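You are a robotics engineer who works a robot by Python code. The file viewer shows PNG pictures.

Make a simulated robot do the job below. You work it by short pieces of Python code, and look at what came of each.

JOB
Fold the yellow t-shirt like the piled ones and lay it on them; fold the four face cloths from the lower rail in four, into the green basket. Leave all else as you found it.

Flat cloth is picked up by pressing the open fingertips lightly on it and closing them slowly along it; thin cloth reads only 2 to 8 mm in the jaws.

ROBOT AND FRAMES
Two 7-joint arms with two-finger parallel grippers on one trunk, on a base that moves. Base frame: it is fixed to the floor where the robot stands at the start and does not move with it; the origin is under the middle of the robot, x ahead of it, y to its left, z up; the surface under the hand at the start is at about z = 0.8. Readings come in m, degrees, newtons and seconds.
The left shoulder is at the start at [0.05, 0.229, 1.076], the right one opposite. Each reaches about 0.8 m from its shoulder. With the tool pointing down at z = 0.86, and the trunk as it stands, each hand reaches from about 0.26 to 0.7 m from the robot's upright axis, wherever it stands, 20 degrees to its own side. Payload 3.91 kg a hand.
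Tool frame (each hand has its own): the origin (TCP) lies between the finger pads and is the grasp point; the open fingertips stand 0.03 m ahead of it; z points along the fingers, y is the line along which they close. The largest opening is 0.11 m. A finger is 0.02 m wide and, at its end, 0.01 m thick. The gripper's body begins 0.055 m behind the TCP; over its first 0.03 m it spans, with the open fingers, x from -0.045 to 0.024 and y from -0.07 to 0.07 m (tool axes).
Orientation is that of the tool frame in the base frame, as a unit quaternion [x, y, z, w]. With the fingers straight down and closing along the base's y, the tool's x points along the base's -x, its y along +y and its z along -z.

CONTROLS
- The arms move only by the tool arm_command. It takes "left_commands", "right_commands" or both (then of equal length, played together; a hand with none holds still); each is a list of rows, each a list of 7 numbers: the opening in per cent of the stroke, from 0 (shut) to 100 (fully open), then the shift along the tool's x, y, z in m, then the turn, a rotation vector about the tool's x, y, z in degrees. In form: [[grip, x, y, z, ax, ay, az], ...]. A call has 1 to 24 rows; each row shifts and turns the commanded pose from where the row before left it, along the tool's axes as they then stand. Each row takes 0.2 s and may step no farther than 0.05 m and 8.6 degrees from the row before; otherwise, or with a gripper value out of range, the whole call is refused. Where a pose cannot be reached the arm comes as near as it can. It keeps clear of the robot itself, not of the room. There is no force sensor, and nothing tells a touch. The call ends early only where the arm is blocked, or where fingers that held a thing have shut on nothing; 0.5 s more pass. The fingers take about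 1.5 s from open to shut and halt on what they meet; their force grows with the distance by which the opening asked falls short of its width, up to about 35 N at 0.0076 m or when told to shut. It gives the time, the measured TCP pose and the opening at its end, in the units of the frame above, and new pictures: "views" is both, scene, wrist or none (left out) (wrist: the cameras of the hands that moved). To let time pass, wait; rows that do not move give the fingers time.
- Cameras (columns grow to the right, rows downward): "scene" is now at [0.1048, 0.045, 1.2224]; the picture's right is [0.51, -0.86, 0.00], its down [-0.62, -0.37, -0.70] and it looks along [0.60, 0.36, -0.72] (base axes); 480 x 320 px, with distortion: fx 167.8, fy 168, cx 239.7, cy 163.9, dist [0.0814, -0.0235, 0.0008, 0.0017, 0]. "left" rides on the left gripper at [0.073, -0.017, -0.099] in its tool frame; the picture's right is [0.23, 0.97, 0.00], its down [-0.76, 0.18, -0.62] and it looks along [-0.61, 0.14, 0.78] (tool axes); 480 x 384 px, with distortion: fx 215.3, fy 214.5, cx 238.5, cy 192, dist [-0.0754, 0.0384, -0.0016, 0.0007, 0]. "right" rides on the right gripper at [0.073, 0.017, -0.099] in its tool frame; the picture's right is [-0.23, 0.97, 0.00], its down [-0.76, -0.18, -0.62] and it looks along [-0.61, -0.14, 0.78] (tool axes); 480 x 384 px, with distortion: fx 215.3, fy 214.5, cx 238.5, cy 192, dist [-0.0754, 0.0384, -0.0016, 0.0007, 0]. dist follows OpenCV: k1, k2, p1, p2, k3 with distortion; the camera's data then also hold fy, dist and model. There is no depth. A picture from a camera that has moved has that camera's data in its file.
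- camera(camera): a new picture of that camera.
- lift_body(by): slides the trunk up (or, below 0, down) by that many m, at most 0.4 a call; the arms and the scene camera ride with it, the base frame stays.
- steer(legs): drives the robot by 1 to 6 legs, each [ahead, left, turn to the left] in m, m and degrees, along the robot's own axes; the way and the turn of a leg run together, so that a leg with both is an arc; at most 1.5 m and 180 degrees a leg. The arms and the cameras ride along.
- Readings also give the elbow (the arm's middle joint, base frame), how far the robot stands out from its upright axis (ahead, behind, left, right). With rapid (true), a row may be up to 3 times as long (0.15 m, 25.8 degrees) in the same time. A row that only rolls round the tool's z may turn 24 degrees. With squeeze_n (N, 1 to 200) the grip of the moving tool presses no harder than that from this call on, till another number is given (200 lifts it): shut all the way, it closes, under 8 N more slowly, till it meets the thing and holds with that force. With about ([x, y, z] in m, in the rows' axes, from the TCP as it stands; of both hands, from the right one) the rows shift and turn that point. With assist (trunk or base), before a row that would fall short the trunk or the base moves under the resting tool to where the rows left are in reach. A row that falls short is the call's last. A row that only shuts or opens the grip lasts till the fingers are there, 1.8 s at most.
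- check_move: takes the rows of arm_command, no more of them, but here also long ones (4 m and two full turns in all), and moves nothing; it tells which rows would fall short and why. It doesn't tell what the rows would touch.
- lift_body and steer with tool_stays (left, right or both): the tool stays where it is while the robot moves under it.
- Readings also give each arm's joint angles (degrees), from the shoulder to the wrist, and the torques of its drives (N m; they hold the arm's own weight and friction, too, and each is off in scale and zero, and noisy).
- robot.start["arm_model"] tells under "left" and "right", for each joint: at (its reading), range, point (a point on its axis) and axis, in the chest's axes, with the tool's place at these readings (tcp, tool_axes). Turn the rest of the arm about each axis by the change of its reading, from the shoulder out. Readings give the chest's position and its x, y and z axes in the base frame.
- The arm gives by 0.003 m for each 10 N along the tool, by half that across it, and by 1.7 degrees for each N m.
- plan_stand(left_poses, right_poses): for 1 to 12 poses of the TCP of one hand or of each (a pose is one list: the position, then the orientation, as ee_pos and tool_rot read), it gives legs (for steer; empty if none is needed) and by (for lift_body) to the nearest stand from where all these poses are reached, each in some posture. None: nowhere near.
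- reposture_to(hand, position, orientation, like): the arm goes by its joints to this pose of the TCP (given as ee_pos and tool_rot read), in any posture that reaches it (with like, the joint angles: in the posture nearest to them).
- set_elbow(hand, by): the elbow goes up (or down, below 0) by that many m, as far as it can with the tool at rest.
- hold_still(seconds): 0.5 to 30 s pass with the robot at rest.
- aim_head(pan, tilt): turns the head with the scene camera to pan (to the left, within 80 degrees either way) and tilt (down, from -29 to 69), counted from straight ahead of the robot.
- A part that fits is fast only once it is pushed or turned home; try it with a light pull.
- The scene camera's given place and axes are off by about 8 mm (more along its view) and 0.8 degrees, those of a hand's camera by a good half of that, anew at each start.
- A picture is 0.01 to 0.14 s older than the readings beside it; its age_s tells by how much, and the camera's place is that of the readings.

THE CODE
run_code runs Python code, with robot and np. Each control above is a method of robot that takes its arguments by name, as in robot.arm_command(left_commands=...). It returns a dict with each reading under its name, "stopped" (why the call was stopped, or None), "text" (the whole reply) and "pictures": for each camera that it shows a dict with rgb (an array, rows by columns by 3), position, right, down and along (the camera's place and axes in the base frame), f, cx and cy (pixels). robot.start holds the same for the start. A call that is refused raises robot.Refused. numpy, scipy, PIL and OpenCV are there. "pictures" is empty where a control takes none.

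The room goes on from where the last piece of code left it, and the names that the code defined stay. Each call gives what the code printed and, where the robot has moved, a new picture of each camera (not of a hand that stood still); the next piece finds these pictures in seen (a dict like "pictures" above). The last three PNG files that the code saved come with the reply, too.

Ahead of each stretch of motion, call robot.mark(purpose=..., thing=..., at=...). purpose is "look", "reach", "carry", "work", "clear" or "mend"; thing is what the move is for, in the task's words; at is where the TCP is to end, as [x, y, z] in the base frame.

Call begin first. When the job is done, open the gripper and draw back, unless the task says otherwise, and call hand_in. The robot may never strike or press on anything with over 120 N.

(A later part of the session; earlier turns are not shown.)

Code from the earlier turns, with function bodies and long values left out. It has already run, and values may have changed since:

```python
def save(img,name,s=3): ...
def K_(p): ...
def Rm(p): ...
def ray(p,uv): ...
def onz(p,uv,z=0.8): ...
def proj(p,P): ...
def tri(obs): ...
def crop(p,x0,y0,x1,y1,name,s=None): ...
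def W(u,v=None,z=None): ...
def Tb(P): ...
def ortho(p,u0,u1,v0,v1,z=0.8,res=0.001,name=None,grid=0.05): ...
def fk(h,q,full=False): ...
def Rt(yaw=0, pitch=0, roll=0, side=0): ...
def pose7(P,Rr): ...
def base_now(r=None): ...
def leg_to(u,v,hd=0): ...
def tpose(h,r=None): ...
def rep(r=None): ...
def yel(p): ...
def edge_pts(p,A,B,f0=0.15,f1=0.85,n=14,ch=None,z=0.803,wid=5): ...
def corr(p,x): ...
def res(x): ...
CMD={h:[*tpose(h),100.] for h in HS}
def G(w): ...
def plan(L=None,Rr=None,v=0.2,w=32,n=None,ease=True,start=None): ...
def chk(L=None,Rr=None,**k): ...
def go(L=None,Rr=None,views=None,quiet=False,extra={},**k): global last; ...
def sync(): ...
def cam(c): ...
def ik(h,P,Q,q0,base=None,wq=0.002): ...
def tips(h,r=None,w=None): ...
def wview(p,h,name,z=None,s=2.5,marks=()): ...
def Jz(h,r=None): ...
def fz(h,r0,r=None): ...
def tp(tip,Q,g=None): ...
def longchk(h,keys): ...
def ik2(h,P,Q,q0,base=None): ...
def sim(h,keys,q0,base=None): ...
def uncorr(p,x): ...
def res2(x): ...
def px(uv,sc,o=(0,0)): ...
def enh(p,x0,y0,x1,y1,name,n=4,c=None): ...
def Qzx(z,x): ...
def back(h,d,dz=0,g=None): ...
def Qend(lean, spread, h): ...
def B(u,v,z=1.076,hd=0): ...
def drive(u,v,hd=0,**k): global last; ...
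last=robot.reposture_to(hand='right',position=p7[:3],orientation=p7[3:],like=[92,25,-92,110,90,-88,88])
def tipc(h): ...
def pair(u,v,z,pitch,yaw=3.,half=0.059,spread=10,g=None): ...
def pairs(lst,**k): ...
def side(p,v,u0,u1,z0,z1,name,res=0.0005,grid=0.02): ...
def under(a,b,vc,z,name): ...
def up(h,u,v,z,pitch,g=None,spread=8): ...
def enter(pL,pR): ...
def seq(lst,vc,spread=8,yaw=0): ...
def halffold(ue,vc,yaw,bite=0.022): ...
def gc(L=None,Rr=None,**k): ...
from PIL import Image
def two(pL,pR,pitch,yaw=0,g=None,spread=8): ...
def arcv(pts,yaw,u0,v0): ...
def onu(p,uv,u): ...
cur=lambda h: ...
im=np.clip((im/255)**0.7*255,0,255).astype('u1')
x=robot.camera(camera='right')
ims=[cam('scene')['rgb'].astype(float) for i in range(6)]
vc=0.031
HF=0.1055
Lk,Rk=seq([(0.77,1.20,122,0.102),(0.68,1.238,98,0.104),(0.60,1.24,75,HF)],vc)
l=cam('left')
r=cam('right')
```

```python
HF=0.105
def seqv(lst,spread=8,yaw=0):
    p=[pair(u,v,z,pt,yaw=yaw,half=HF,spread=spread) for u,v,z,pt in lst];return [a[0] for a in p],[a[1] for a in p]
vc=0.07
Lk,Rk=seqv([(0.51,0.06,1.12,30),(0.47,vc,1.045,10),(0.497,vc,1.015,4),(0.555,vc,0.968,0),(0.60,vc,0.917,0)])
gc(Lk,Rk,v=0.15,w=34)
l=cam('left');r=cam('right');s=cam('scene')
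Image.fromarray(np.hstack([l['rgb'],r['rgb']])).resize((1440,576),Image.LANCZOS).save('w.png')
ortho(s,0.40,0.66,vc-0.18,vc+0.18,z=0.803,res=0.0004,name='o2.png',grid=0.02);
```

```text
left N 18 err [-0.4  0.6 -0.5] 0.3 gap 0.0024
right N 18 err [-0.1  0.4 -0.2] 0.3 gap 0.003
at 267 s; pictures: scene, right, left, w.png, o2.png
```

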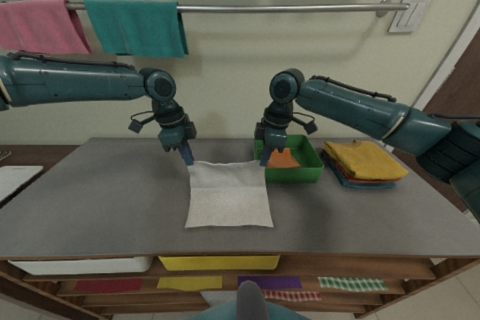

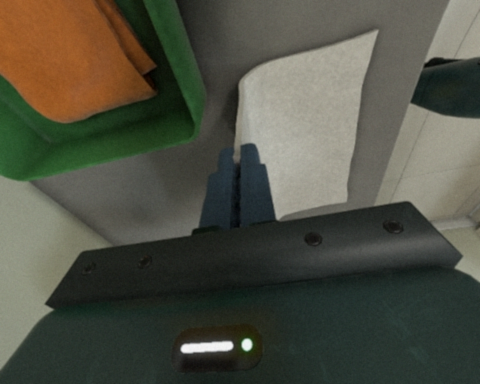

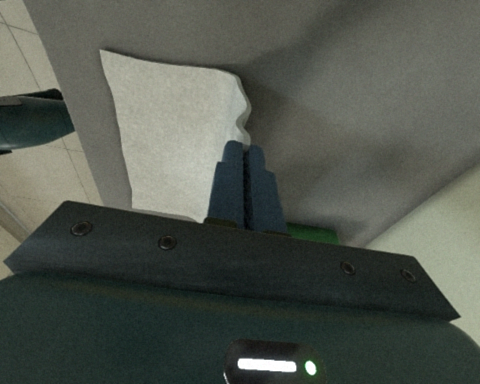

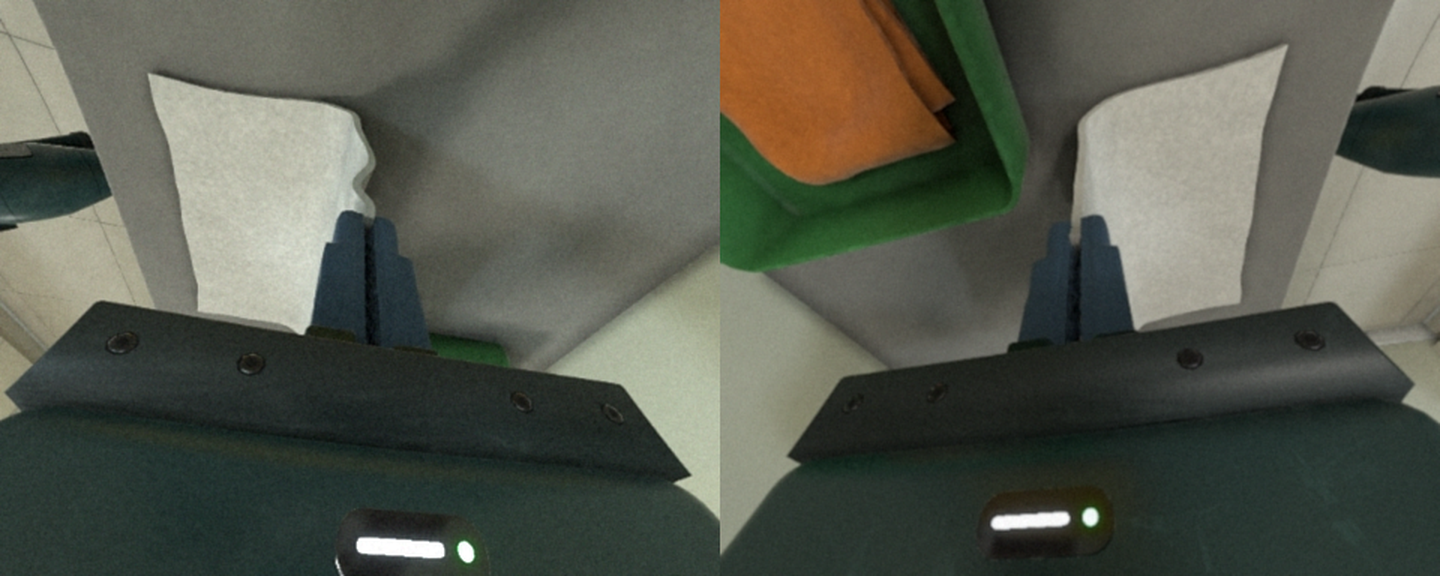

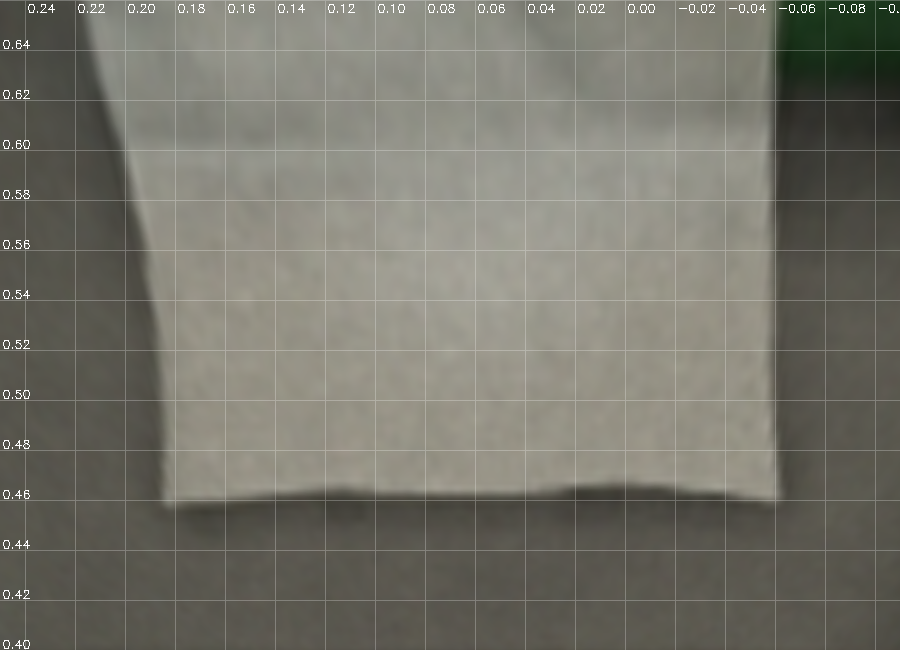

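```python
cL=Tb(onz(l,px((149,73),1.5),0.803)[0]);cR=Tb(onz(r,px((567,44),1.5),0.803)[0]);print(cL,cR)
def halffold2(cL,cR,oL,oR):
    vc=(cL[1]+cR[1])/2;yaw=-np.degrees(np.arctan2(cL[0]-cR[0],cL[1]-cR[1]));t=np.tan(np.radians(yaw));P=[]
    for du,z,pt in[(0.085,0.893,12),(0.040,0.855,22),(0.0,0.814,27)]:
        P.append(two((cL[0]+oL+du,vc+HF+du*t,z),(cR[0]+oR+du,vc-HF+du*t,z),pt,yaw=yaw))
    print('vc',vc,'yaw',yaw)
    return [p[0] for p in P],[p[1] for p in P]
Lk,Rk=halffold2(cL+[0.001,0,0],cR+[0.001,0,0],0.016,0.013)
robot.mark(purpose='work',thing='white face cloth',at=list(W(0.462,0.062,0.84)))
gc(Lk,Rk,v=0.1,w=25)
l=cam('left');r=cam('right');s=cam('scene')
Image.fromarray(np.hstack([l['rgb'],r['rgb']])).resize((1440,576),Image.LANCZOS).save('w.png')
ortho(s,0.40,0.66,vc-0.18,vc+0.18,z=0.806,res=0.0004,name='o2.png',grid=0.02);
```

```text
[0.4568 0.1809 0.803 ] [ 0.4621 -0.0627  0.803 ]
vc 0.05911860240406692 yaw 1.2478964213101744
left N 11 err [-0.6  0.6 -0.8] 0.2 gap 0.0024
right N 11 err [-0.6  0.9 -0.1] 0.1 gap 0.003
at 270 s; pictures: scene, right, left, w.png, o2.png
```

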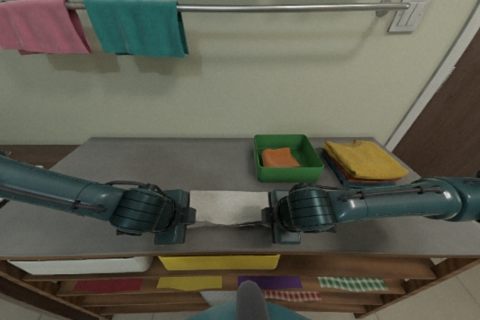

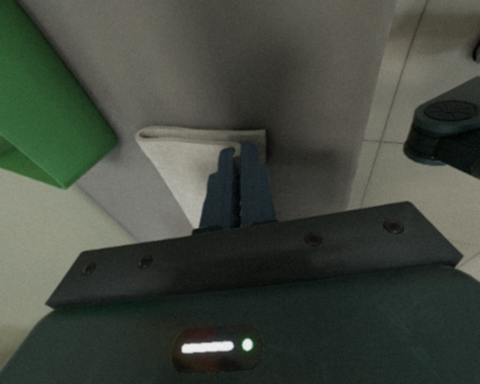

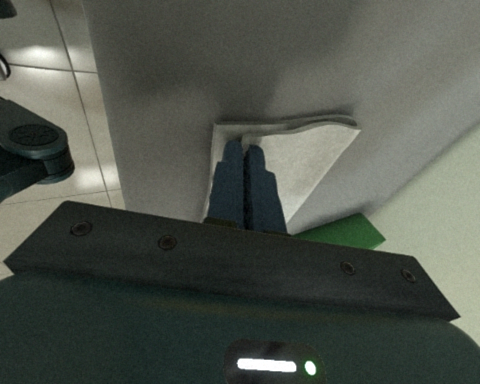

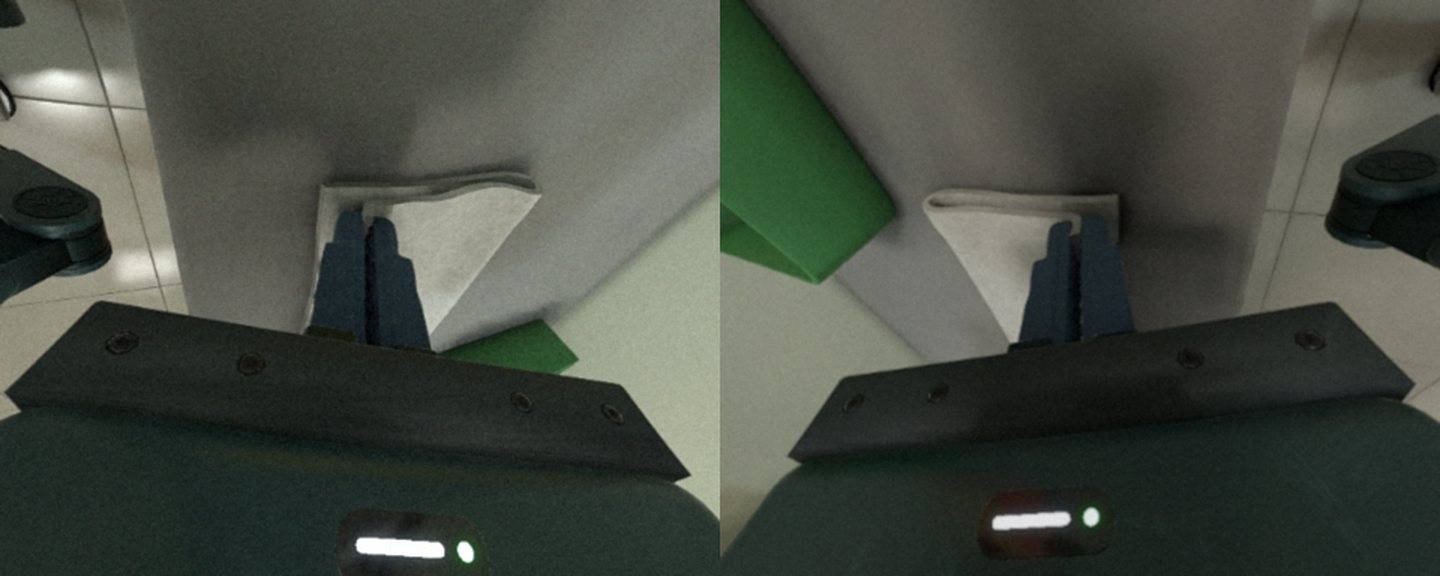

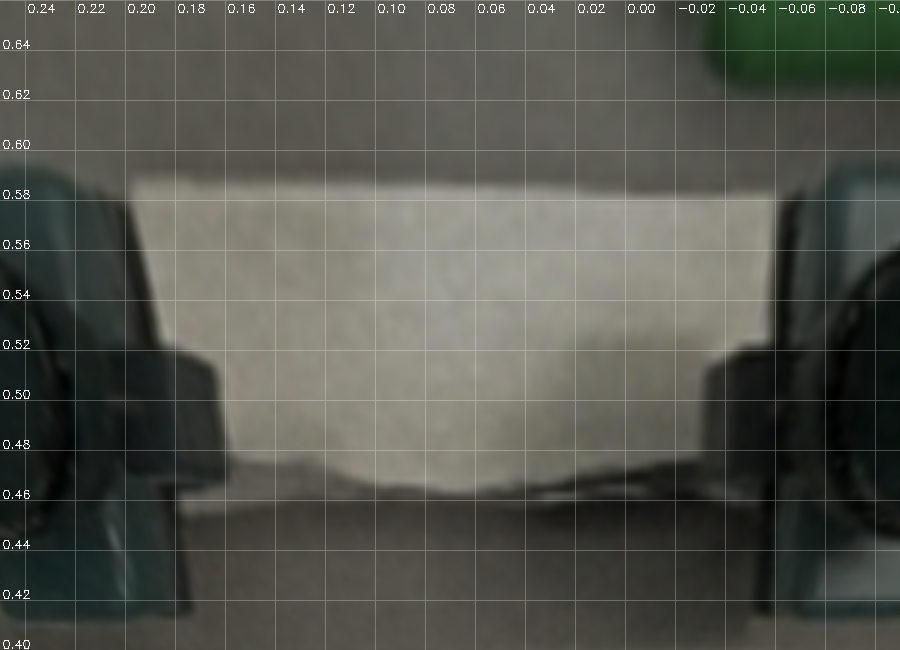

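```python
g=G(0.015)
def release_half():
    go([(CMD['left'][0]+[-0.003,0,0.001],None,g)],[(CMD['right'][0]+[-0.003,0,0.001],None,g)],n=2,ease=False,quiet=True)
    return two(tipc('left')+[-0.009,0.002,0.033],tipc('right')+[-0.009,-0.002,0.033],17,g=g)
robot.mark(purpose='clear',thing='white face cloth',at=list(W(0.455,0.165,0.877)))
a1,b1=release_half()
Lk=[a1,tp((0.48,0.09,0.885),Rt(0,8,55,-6),G(0.03)),tp((0.52,-0.048,0.86),Rt(0,0,0,4),G(0.034))]
Rk=[b1,tp((0.47,-0.14,0.895),Rt(0,8,-55,6),G(0.03)),tp((0.48,-0.285,0.92),Rt(0,5,0,8),G(0.04))]
robot.mark(purpose='reach',thing='white face cloth',at=list(W(0.52,-0.05,0.83)))
gc(Lk,Rk,v=0.18,w=60)
s=cam('scene'); l=cam('left'); r=cam('right')
wview(l,'left','w.png',z=0.803)
ortho(l,0.42,0.62,vc-0.18,vc+0.16,z=0.806,res=0.0004,name='o.png',grid=0.02);
ortho(s,0.42,0.62,vc-0.18,vc+0.16,z=0.806,res=0.0004,name='o2.png',grid=0.02);
```

```text
left N 14 err [-1.3  0.1 -0.4] 0.1 gap 0.0336
right N 14 err [-0.8  0.2  0. ] 0.4 gap 0.0396
at 274 s; pictures: scene, right, left, w.png, o.png, o2.png
```

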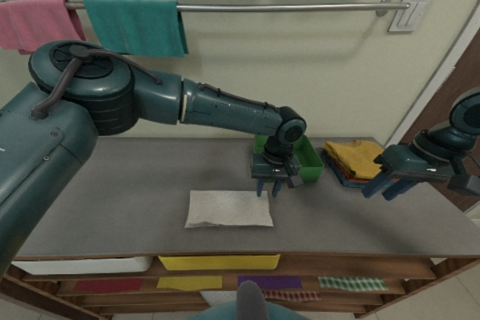

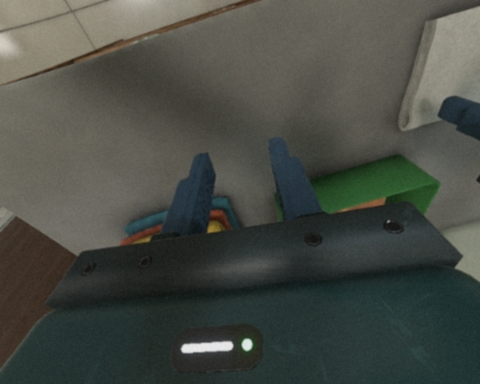

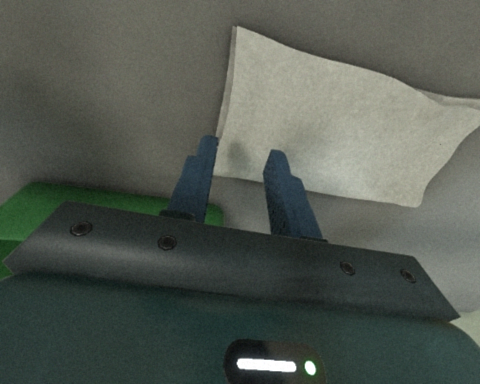

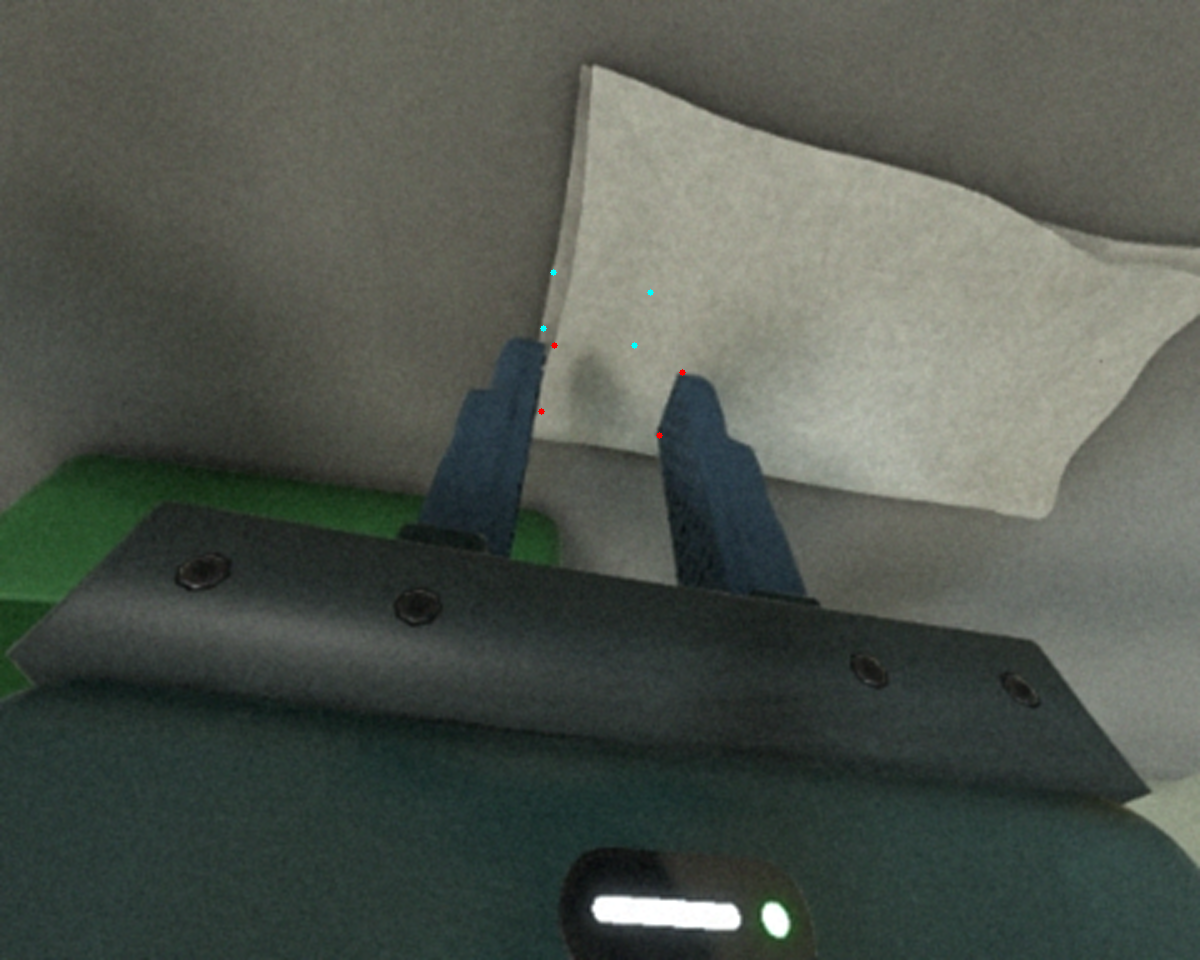

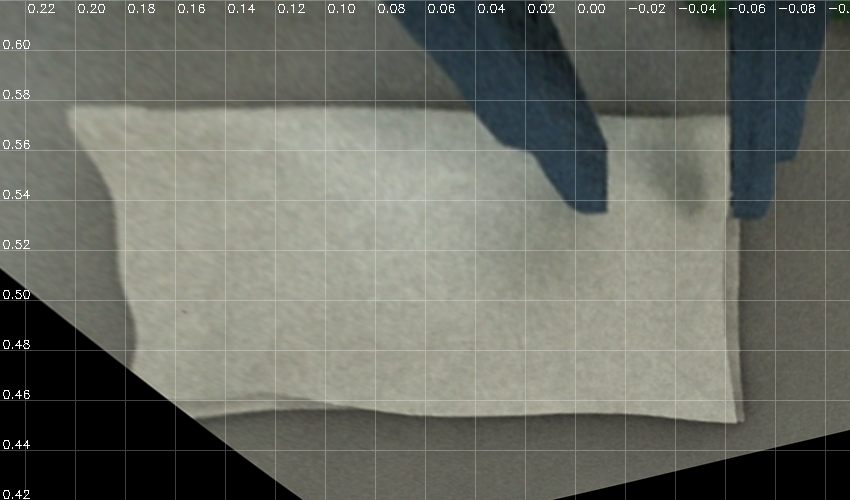

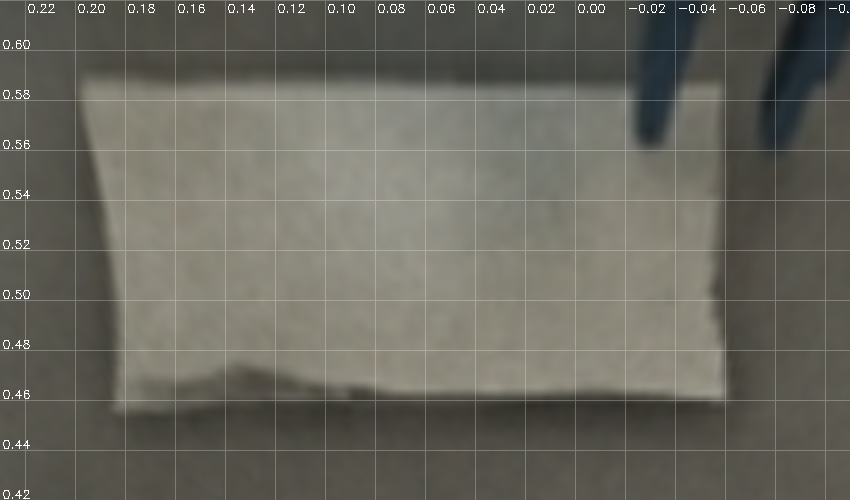

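```python
def safe_go(L=None,Rr=None,**k):
    # a stop for 'held thing left' during a slow pinch is only the cloth giving way
    try: return gc(L,Rr,**k)
    except RuntimeError as e:
        if last['stopped'] and 'held thing' in last['stopped']: print('note:',last['stopped']);return last
        raise
def one(h,K,**k): return safe_go(K if h=='left' else None,K if h=='right' else None,**k)
r0=last
Qp=Rt(0,0,0,8)
one('left',[tp((0.517,-0.0545,0.82),Qp,G(0.033)),tp((0.517,-0.0545,0.8025),Qp,G(0.033))],v=0.07,w=20)
print(tips('left'),fz('left',r0))
wview(cam('left'),'left','w0.png',z=0.80,s=2)
f=fz('left',r0)[2]
if f>1.5:
    one('left',[tp((0.517,-0.046,0.8012),Qp,G(0.004)),(None,None,0)],n=8,ease=False)
    one('left',[(None,None,0)],n=1,ease=False)
    print(tips('left'),fz('left',r0))
    wview(cam('left'),'left','w.png',z=0.80,s=2)
```

```text
left N 6 err [-0.8  0.8  0.2] 0.4 gap 0.0336
[[ 0.5261 -0.0705  0.8004]
 [ 0.5061 -0.0705  0.8004]
 [ 0.5262 -0.0372  0.8049]
 [ 0.5062 -0.0372  0.8049]] [-0.496  1.672  2.959]
left N 8 err [0.7 1.8 4.2] 0.7 gap 0.0039
left N 1 err [0.7 1.8 4.2] 0.7 gap 0.0039
[[ 0.528  -0.0461  0.8052]
 [ 0.508  -0.0462  0.805 ]
 [ 0.528  -0.0422  0.8058]
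 [ 0.508  -0.0423  0.8056]] [1.644  2.5043 9.1765]
at 278 s; pictures: scene, left, w0.png, w.png
```

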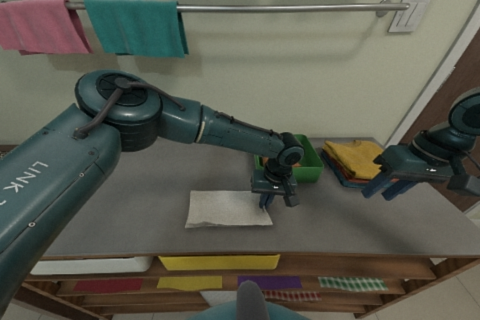

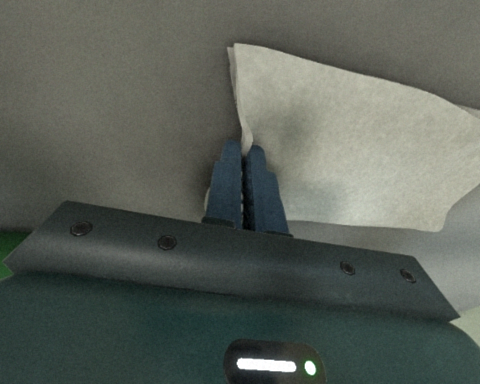

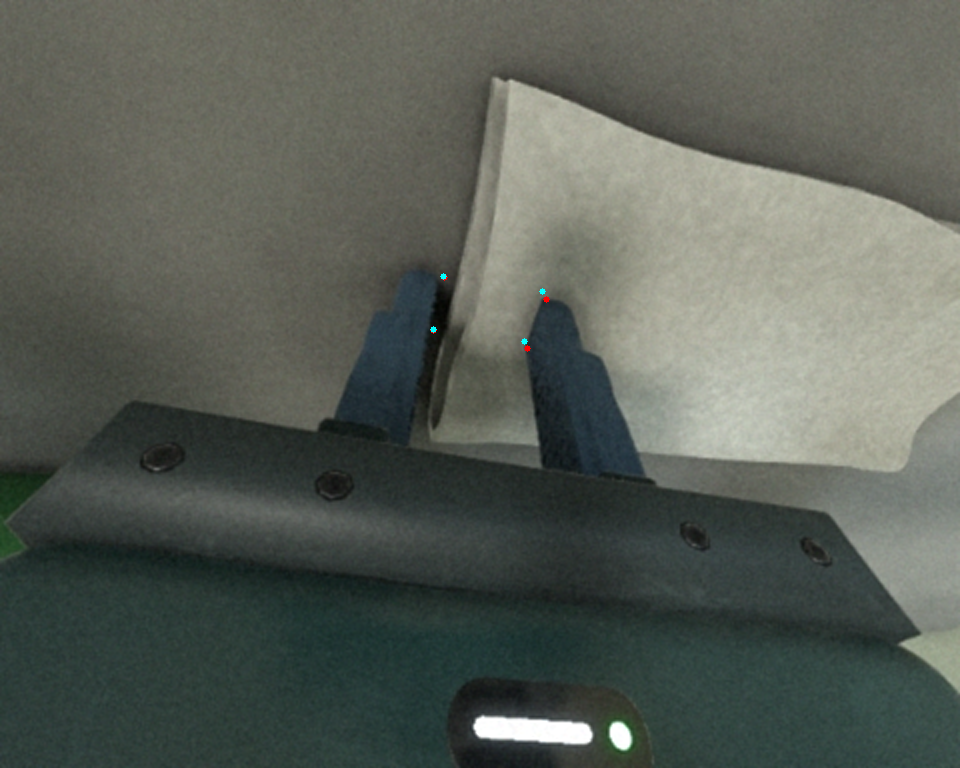

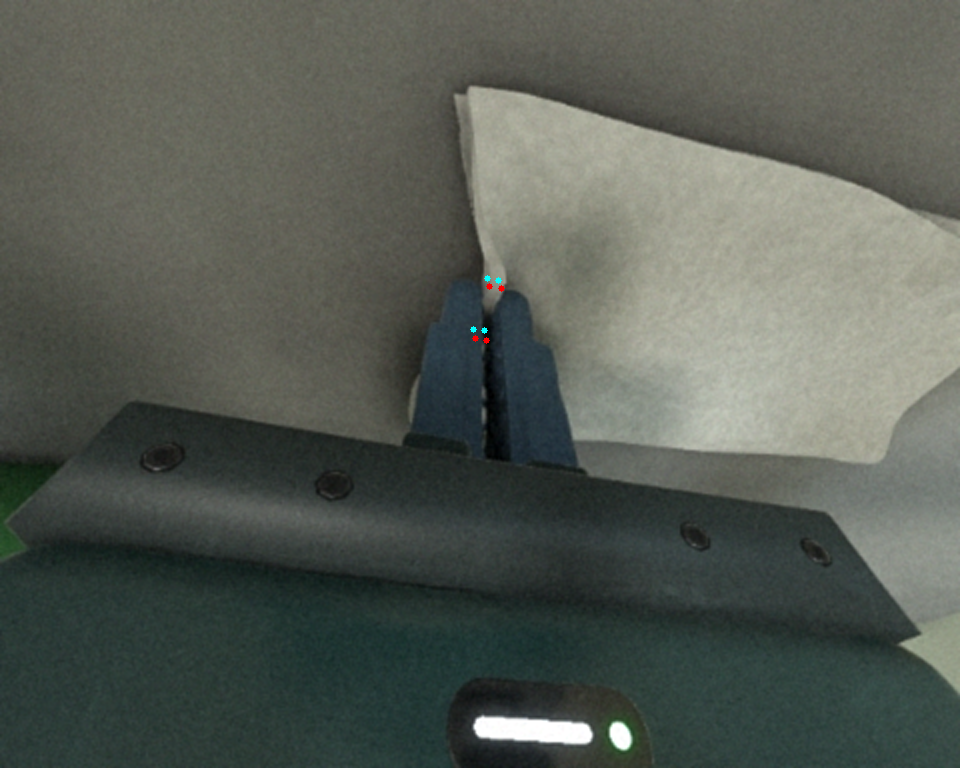

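```python
def avg(name,n=6): return np.mean([cam(name)['rgb'].astype(float) for i in range(n)],0)
def zoom(im,x0,y0,x1,y1,sc,name,gam=1.0):
    c=im[y0:y1,x0:x1];lo,hi=np.percentile(c,0.5),np.percentile(c,99.7)
    c=np.clip((c-lo)/(hi-lo),0,1)**gam*255
    Image.fromarray(c.astype('u1')).resize((int((x1-x0)*sc),int((y1-y0)*sc)),Image.BICUBIC).save(name)
zoom(avg('right'),370,0,480,150,7,'r.png')
zoom(avg('left'),190,30,310,220,6,'l.png')
zoom(avg('scene'),235,175,295,235,12,'s.png')
```

```text
at 278 s; pictures: r.png, l.png, s.png
```

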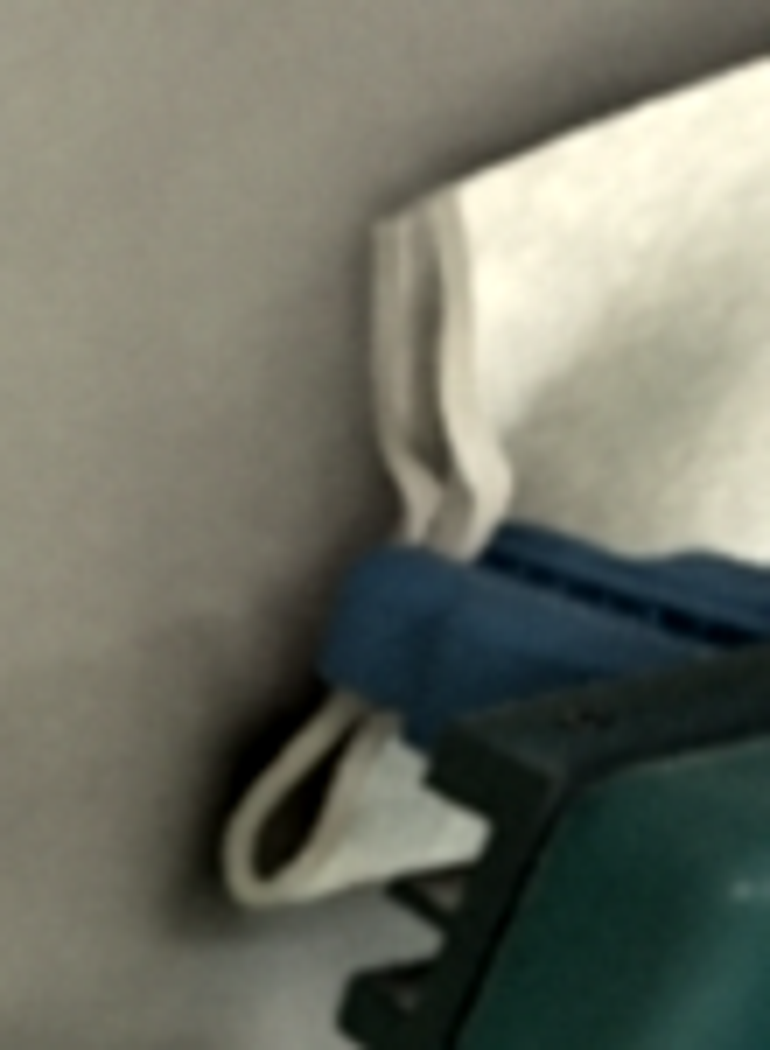

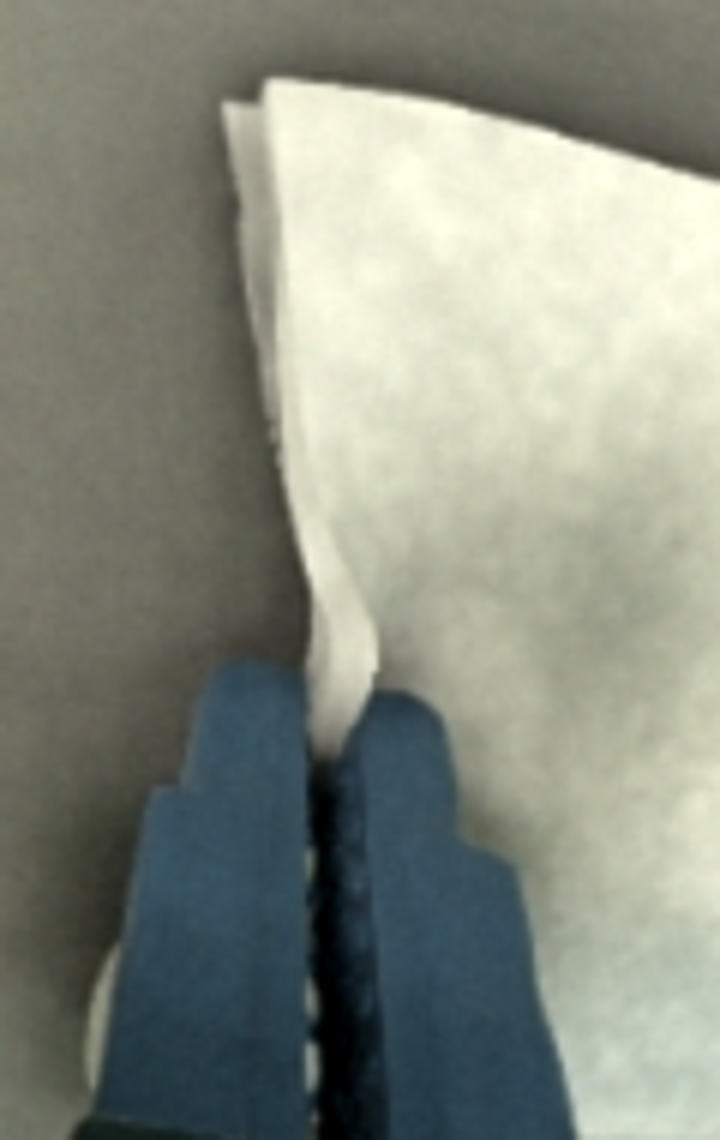

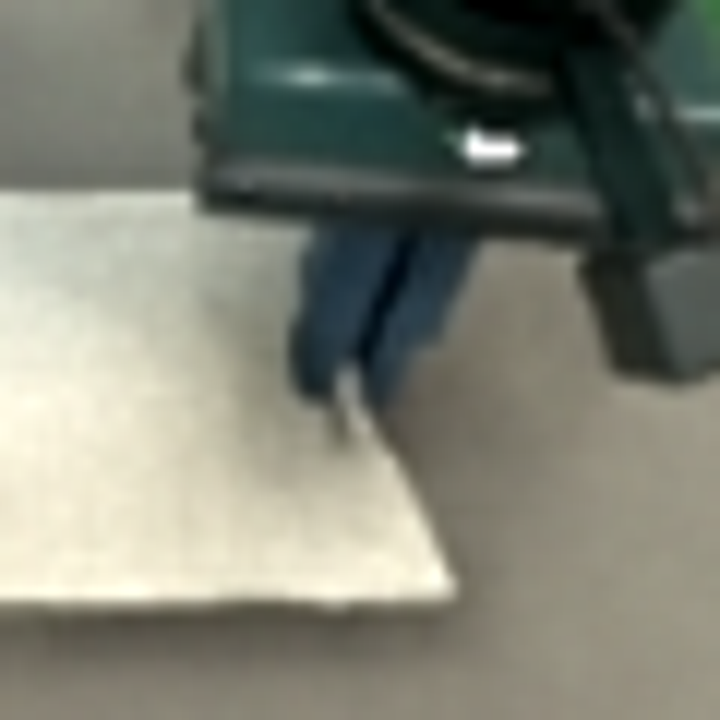

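```python
robot.mark(purpose='work',thing='white face cloth',at=list(W(0.517,0.186,0.845)))
K=[tp((0.517,v,z),Rt(0,0,0,sd)) for v,z,sd in [(-0.038,0.828,5),(-0.008,0.871,-2),(0.055,0.895,-14),(0.115,0.876,-26),(0.146,0.85,-32)]]
gc(K,None,v=0.11,w=30)
l=cam('left');s=cam('scene')
wview(l,'left','w.png',z=0.806,s=2)
ortho(s,0.42,0.62,0.0,0.24,z=0.81,res=0.0003,name='o2.png',grid=0.02);
```

```text
left N 14 err [-1.1  1.4 -0.1] 0.1 gap 0.0024
at 281 s; pictures: scene, left, w.png, o2.png
```

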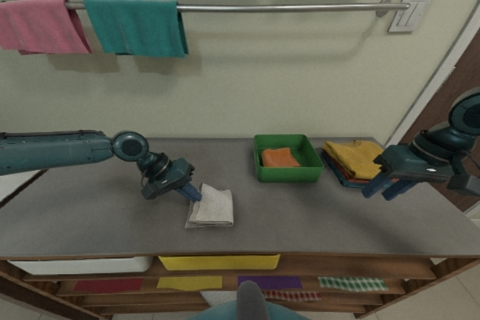

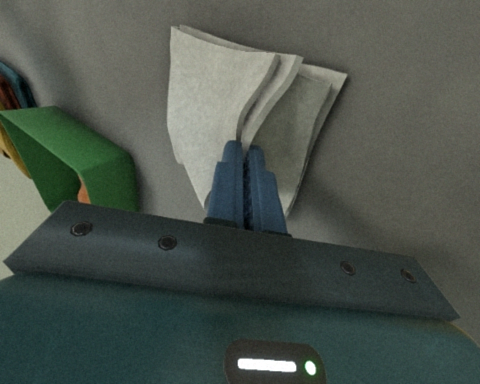

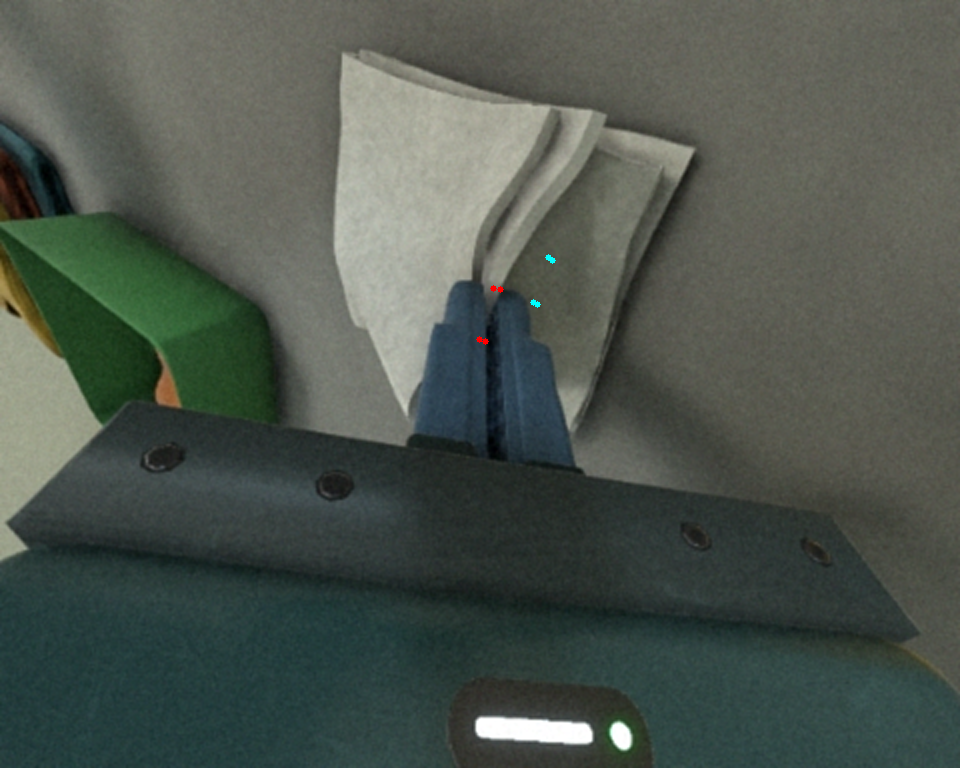

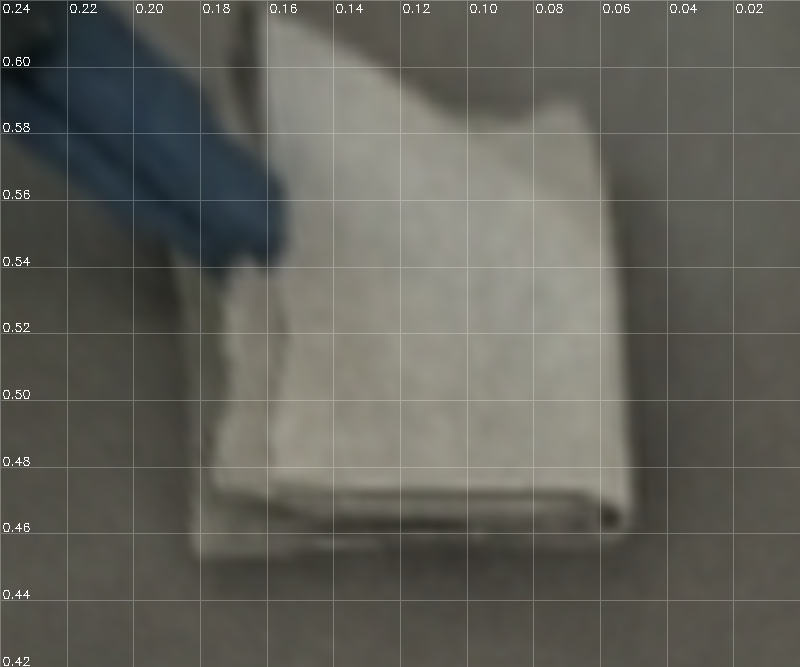

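```python
gc([tp((0.516,0.166,0.835),Rt(0,0,0,-34)),tp((0.515,0.178,0.820),Rt(0,0,0,-36))],None,v=0.06,w=20)
l=cam('left');s=cam('scene')
wview(l,'left','w.png',z=0.806,s=2)
ortho(s,0.42,0.62,0.0,0.24,z=0.812,res=0.0003,name='o2.png',grid=0.02);
```

```text
left N 6 err [-0.6  0.9  0.2] 0.3 gap 0.0024
at 283 s; pictures: scene, left, w.png, o2.png
```

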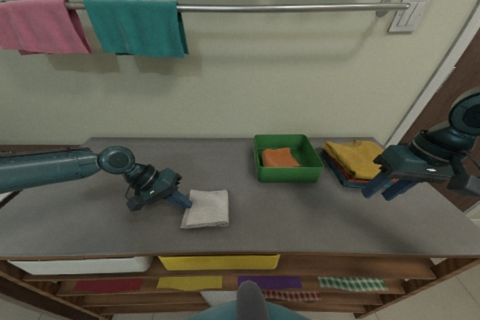

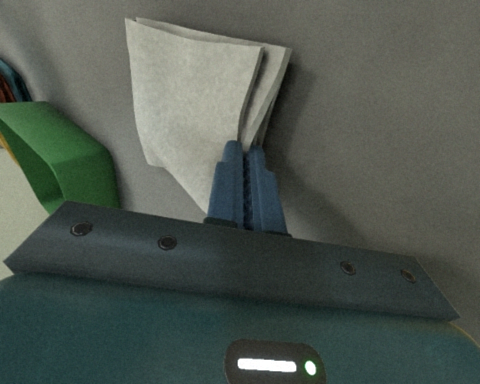

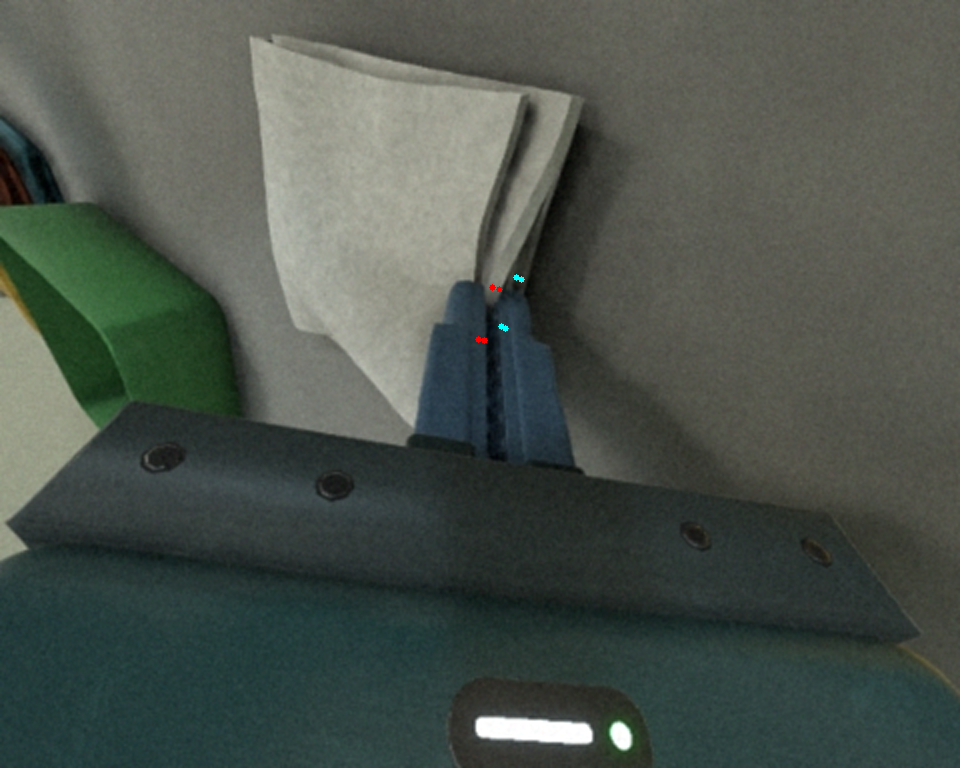

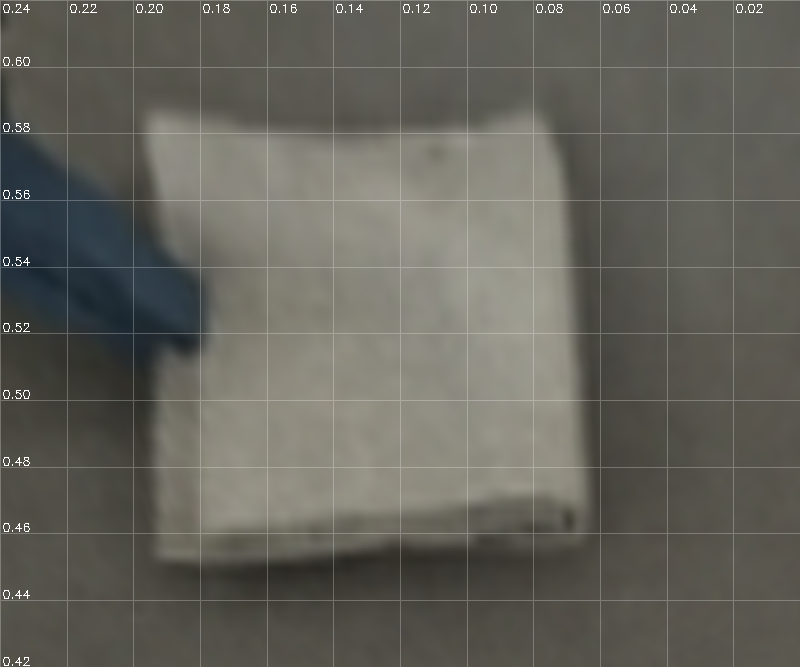

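```python
robot.mark(purpose='clear',thing='white face cloth',at=list(W(0.5,0.33,0.98)))
go([back('left',0.002,0.002,G(0.018))],None,n=2,ease=False,quiet=True)
Lk=[back('left',0.036,0.002,G(0.022)),tp((0.51,0.265,0.90),Rt(0,5,20,-22),G(0.028)),tp((0.52,0.32,0.95),Rt(0,20,60,-10),G(0.028))]
Rk=[tp((0.483,-0.25,0.918),Rt(0,5,0,8),G(0.04)),tp((0.505,-0.08,0.905),Rt(2,2,0,10),G(0.044)),tp((0.518,0.075,0.865),Rt(3,0,0,12),G(0.048))]
robot.mark(purpose='reach',thing='white face cloth',at=list(W(0.518,0.08,0.837)))
gc(Lk,Rk,v=0.2,w=50)
r=cam('right');l=cam('left');s=cam('scene')
wview(r,'right','w.png',z=0.80,s=2)
ortho(r,0.42,0.62,0.0,0.24,z=0.812,res=0.0003,name='o.png',grid=0.02);
ortho(s,0.42,0.62,0.0,0.24,z=0.812,res=0.0003,name='o2.png',grid=0.02);
```

```text
left N 14 err [-0.3  0.7  0.3] 0.2 gap 0.0261
right N 14 err [-0.6  0.7 -0.5] 0.4 gap 0.0486
at 287 s; pictures: scene, right, left, w.png, o.png, o2.png
```

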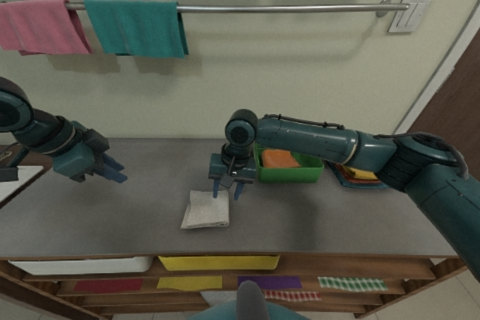

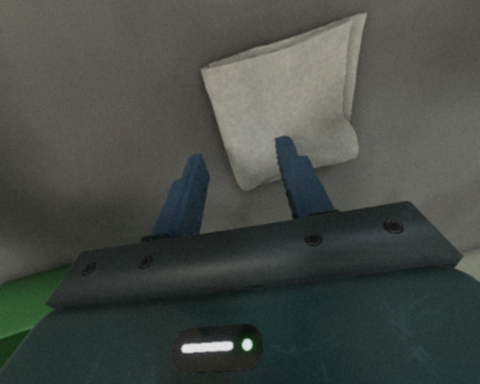

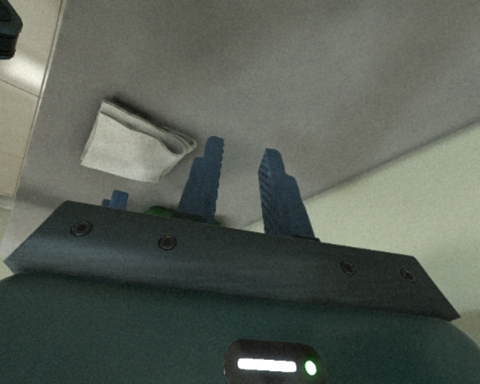

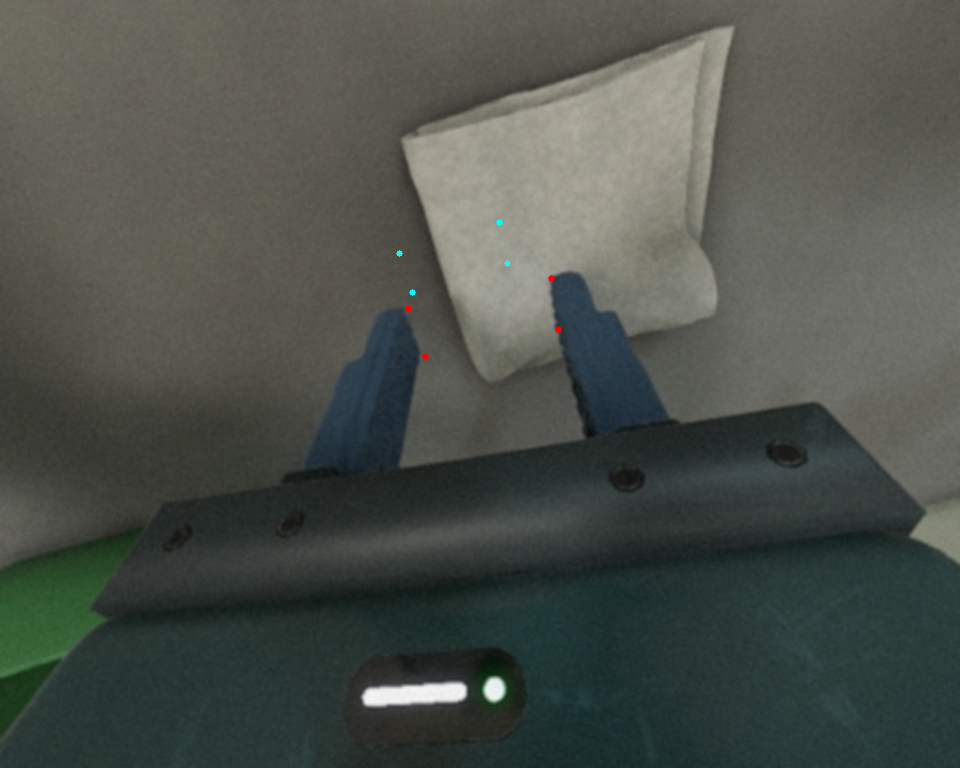

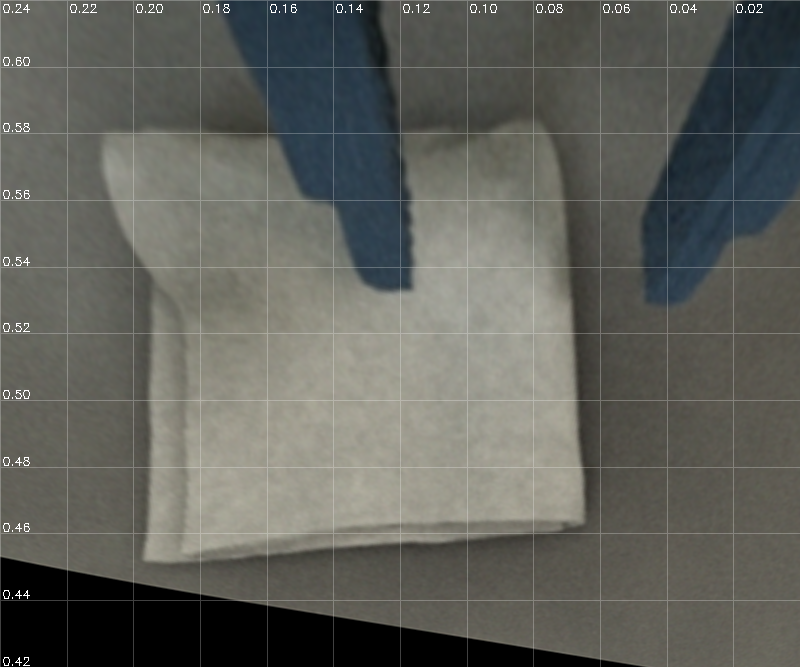

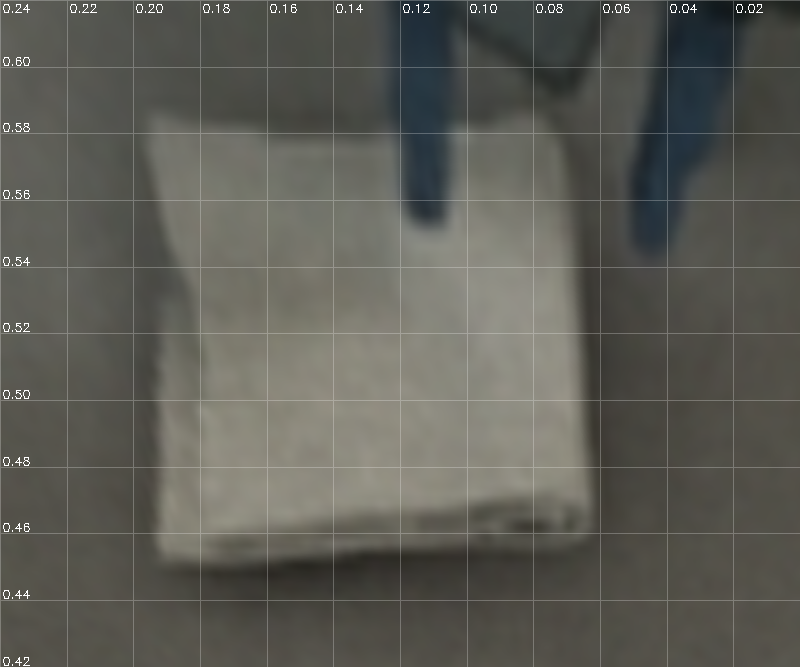

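```python
r0=last
Qp=Rt(3,0,0,13)
one('right',[tp((0.520,0.082,0.83),Qp,G(0.048)),tp((0.520,0.0845,0.8055),Qp,G(0.048))],v=0.07,w=20)
f=fz('right',r0);print(tips('right'),f)
wview(cam('right'),'right','w0.png',z=0.80,s=2)
if f[2]>1.0:
    one('right',[tp((0.5196,0.092,0.8040),Qp,G(0.029)),tp((0.5192,0.0995,0.8065),Qp,G(0.011))],n=8,ease=False)
    one('right',[(None,None,0)],n=1,ease=False)
    print(tips('right'),fz('right',r0))
    wview(cam('right'),'right','w.png',z=0.80,s=2)
```

```text
right N 6 err [-0.2  0.6  1. ] 0.3 gap 0.0486
[[0.5309 0.0619 0.801 ]
 [0.511  0.061  0.801 ]
 [0.5287 0.1093 0.8119]
 [0.5087 0.1083 0.8119]] [ 1.0715 -0.4381  0.1333]
at 289 s; pictures: scene, right, w0.png
```

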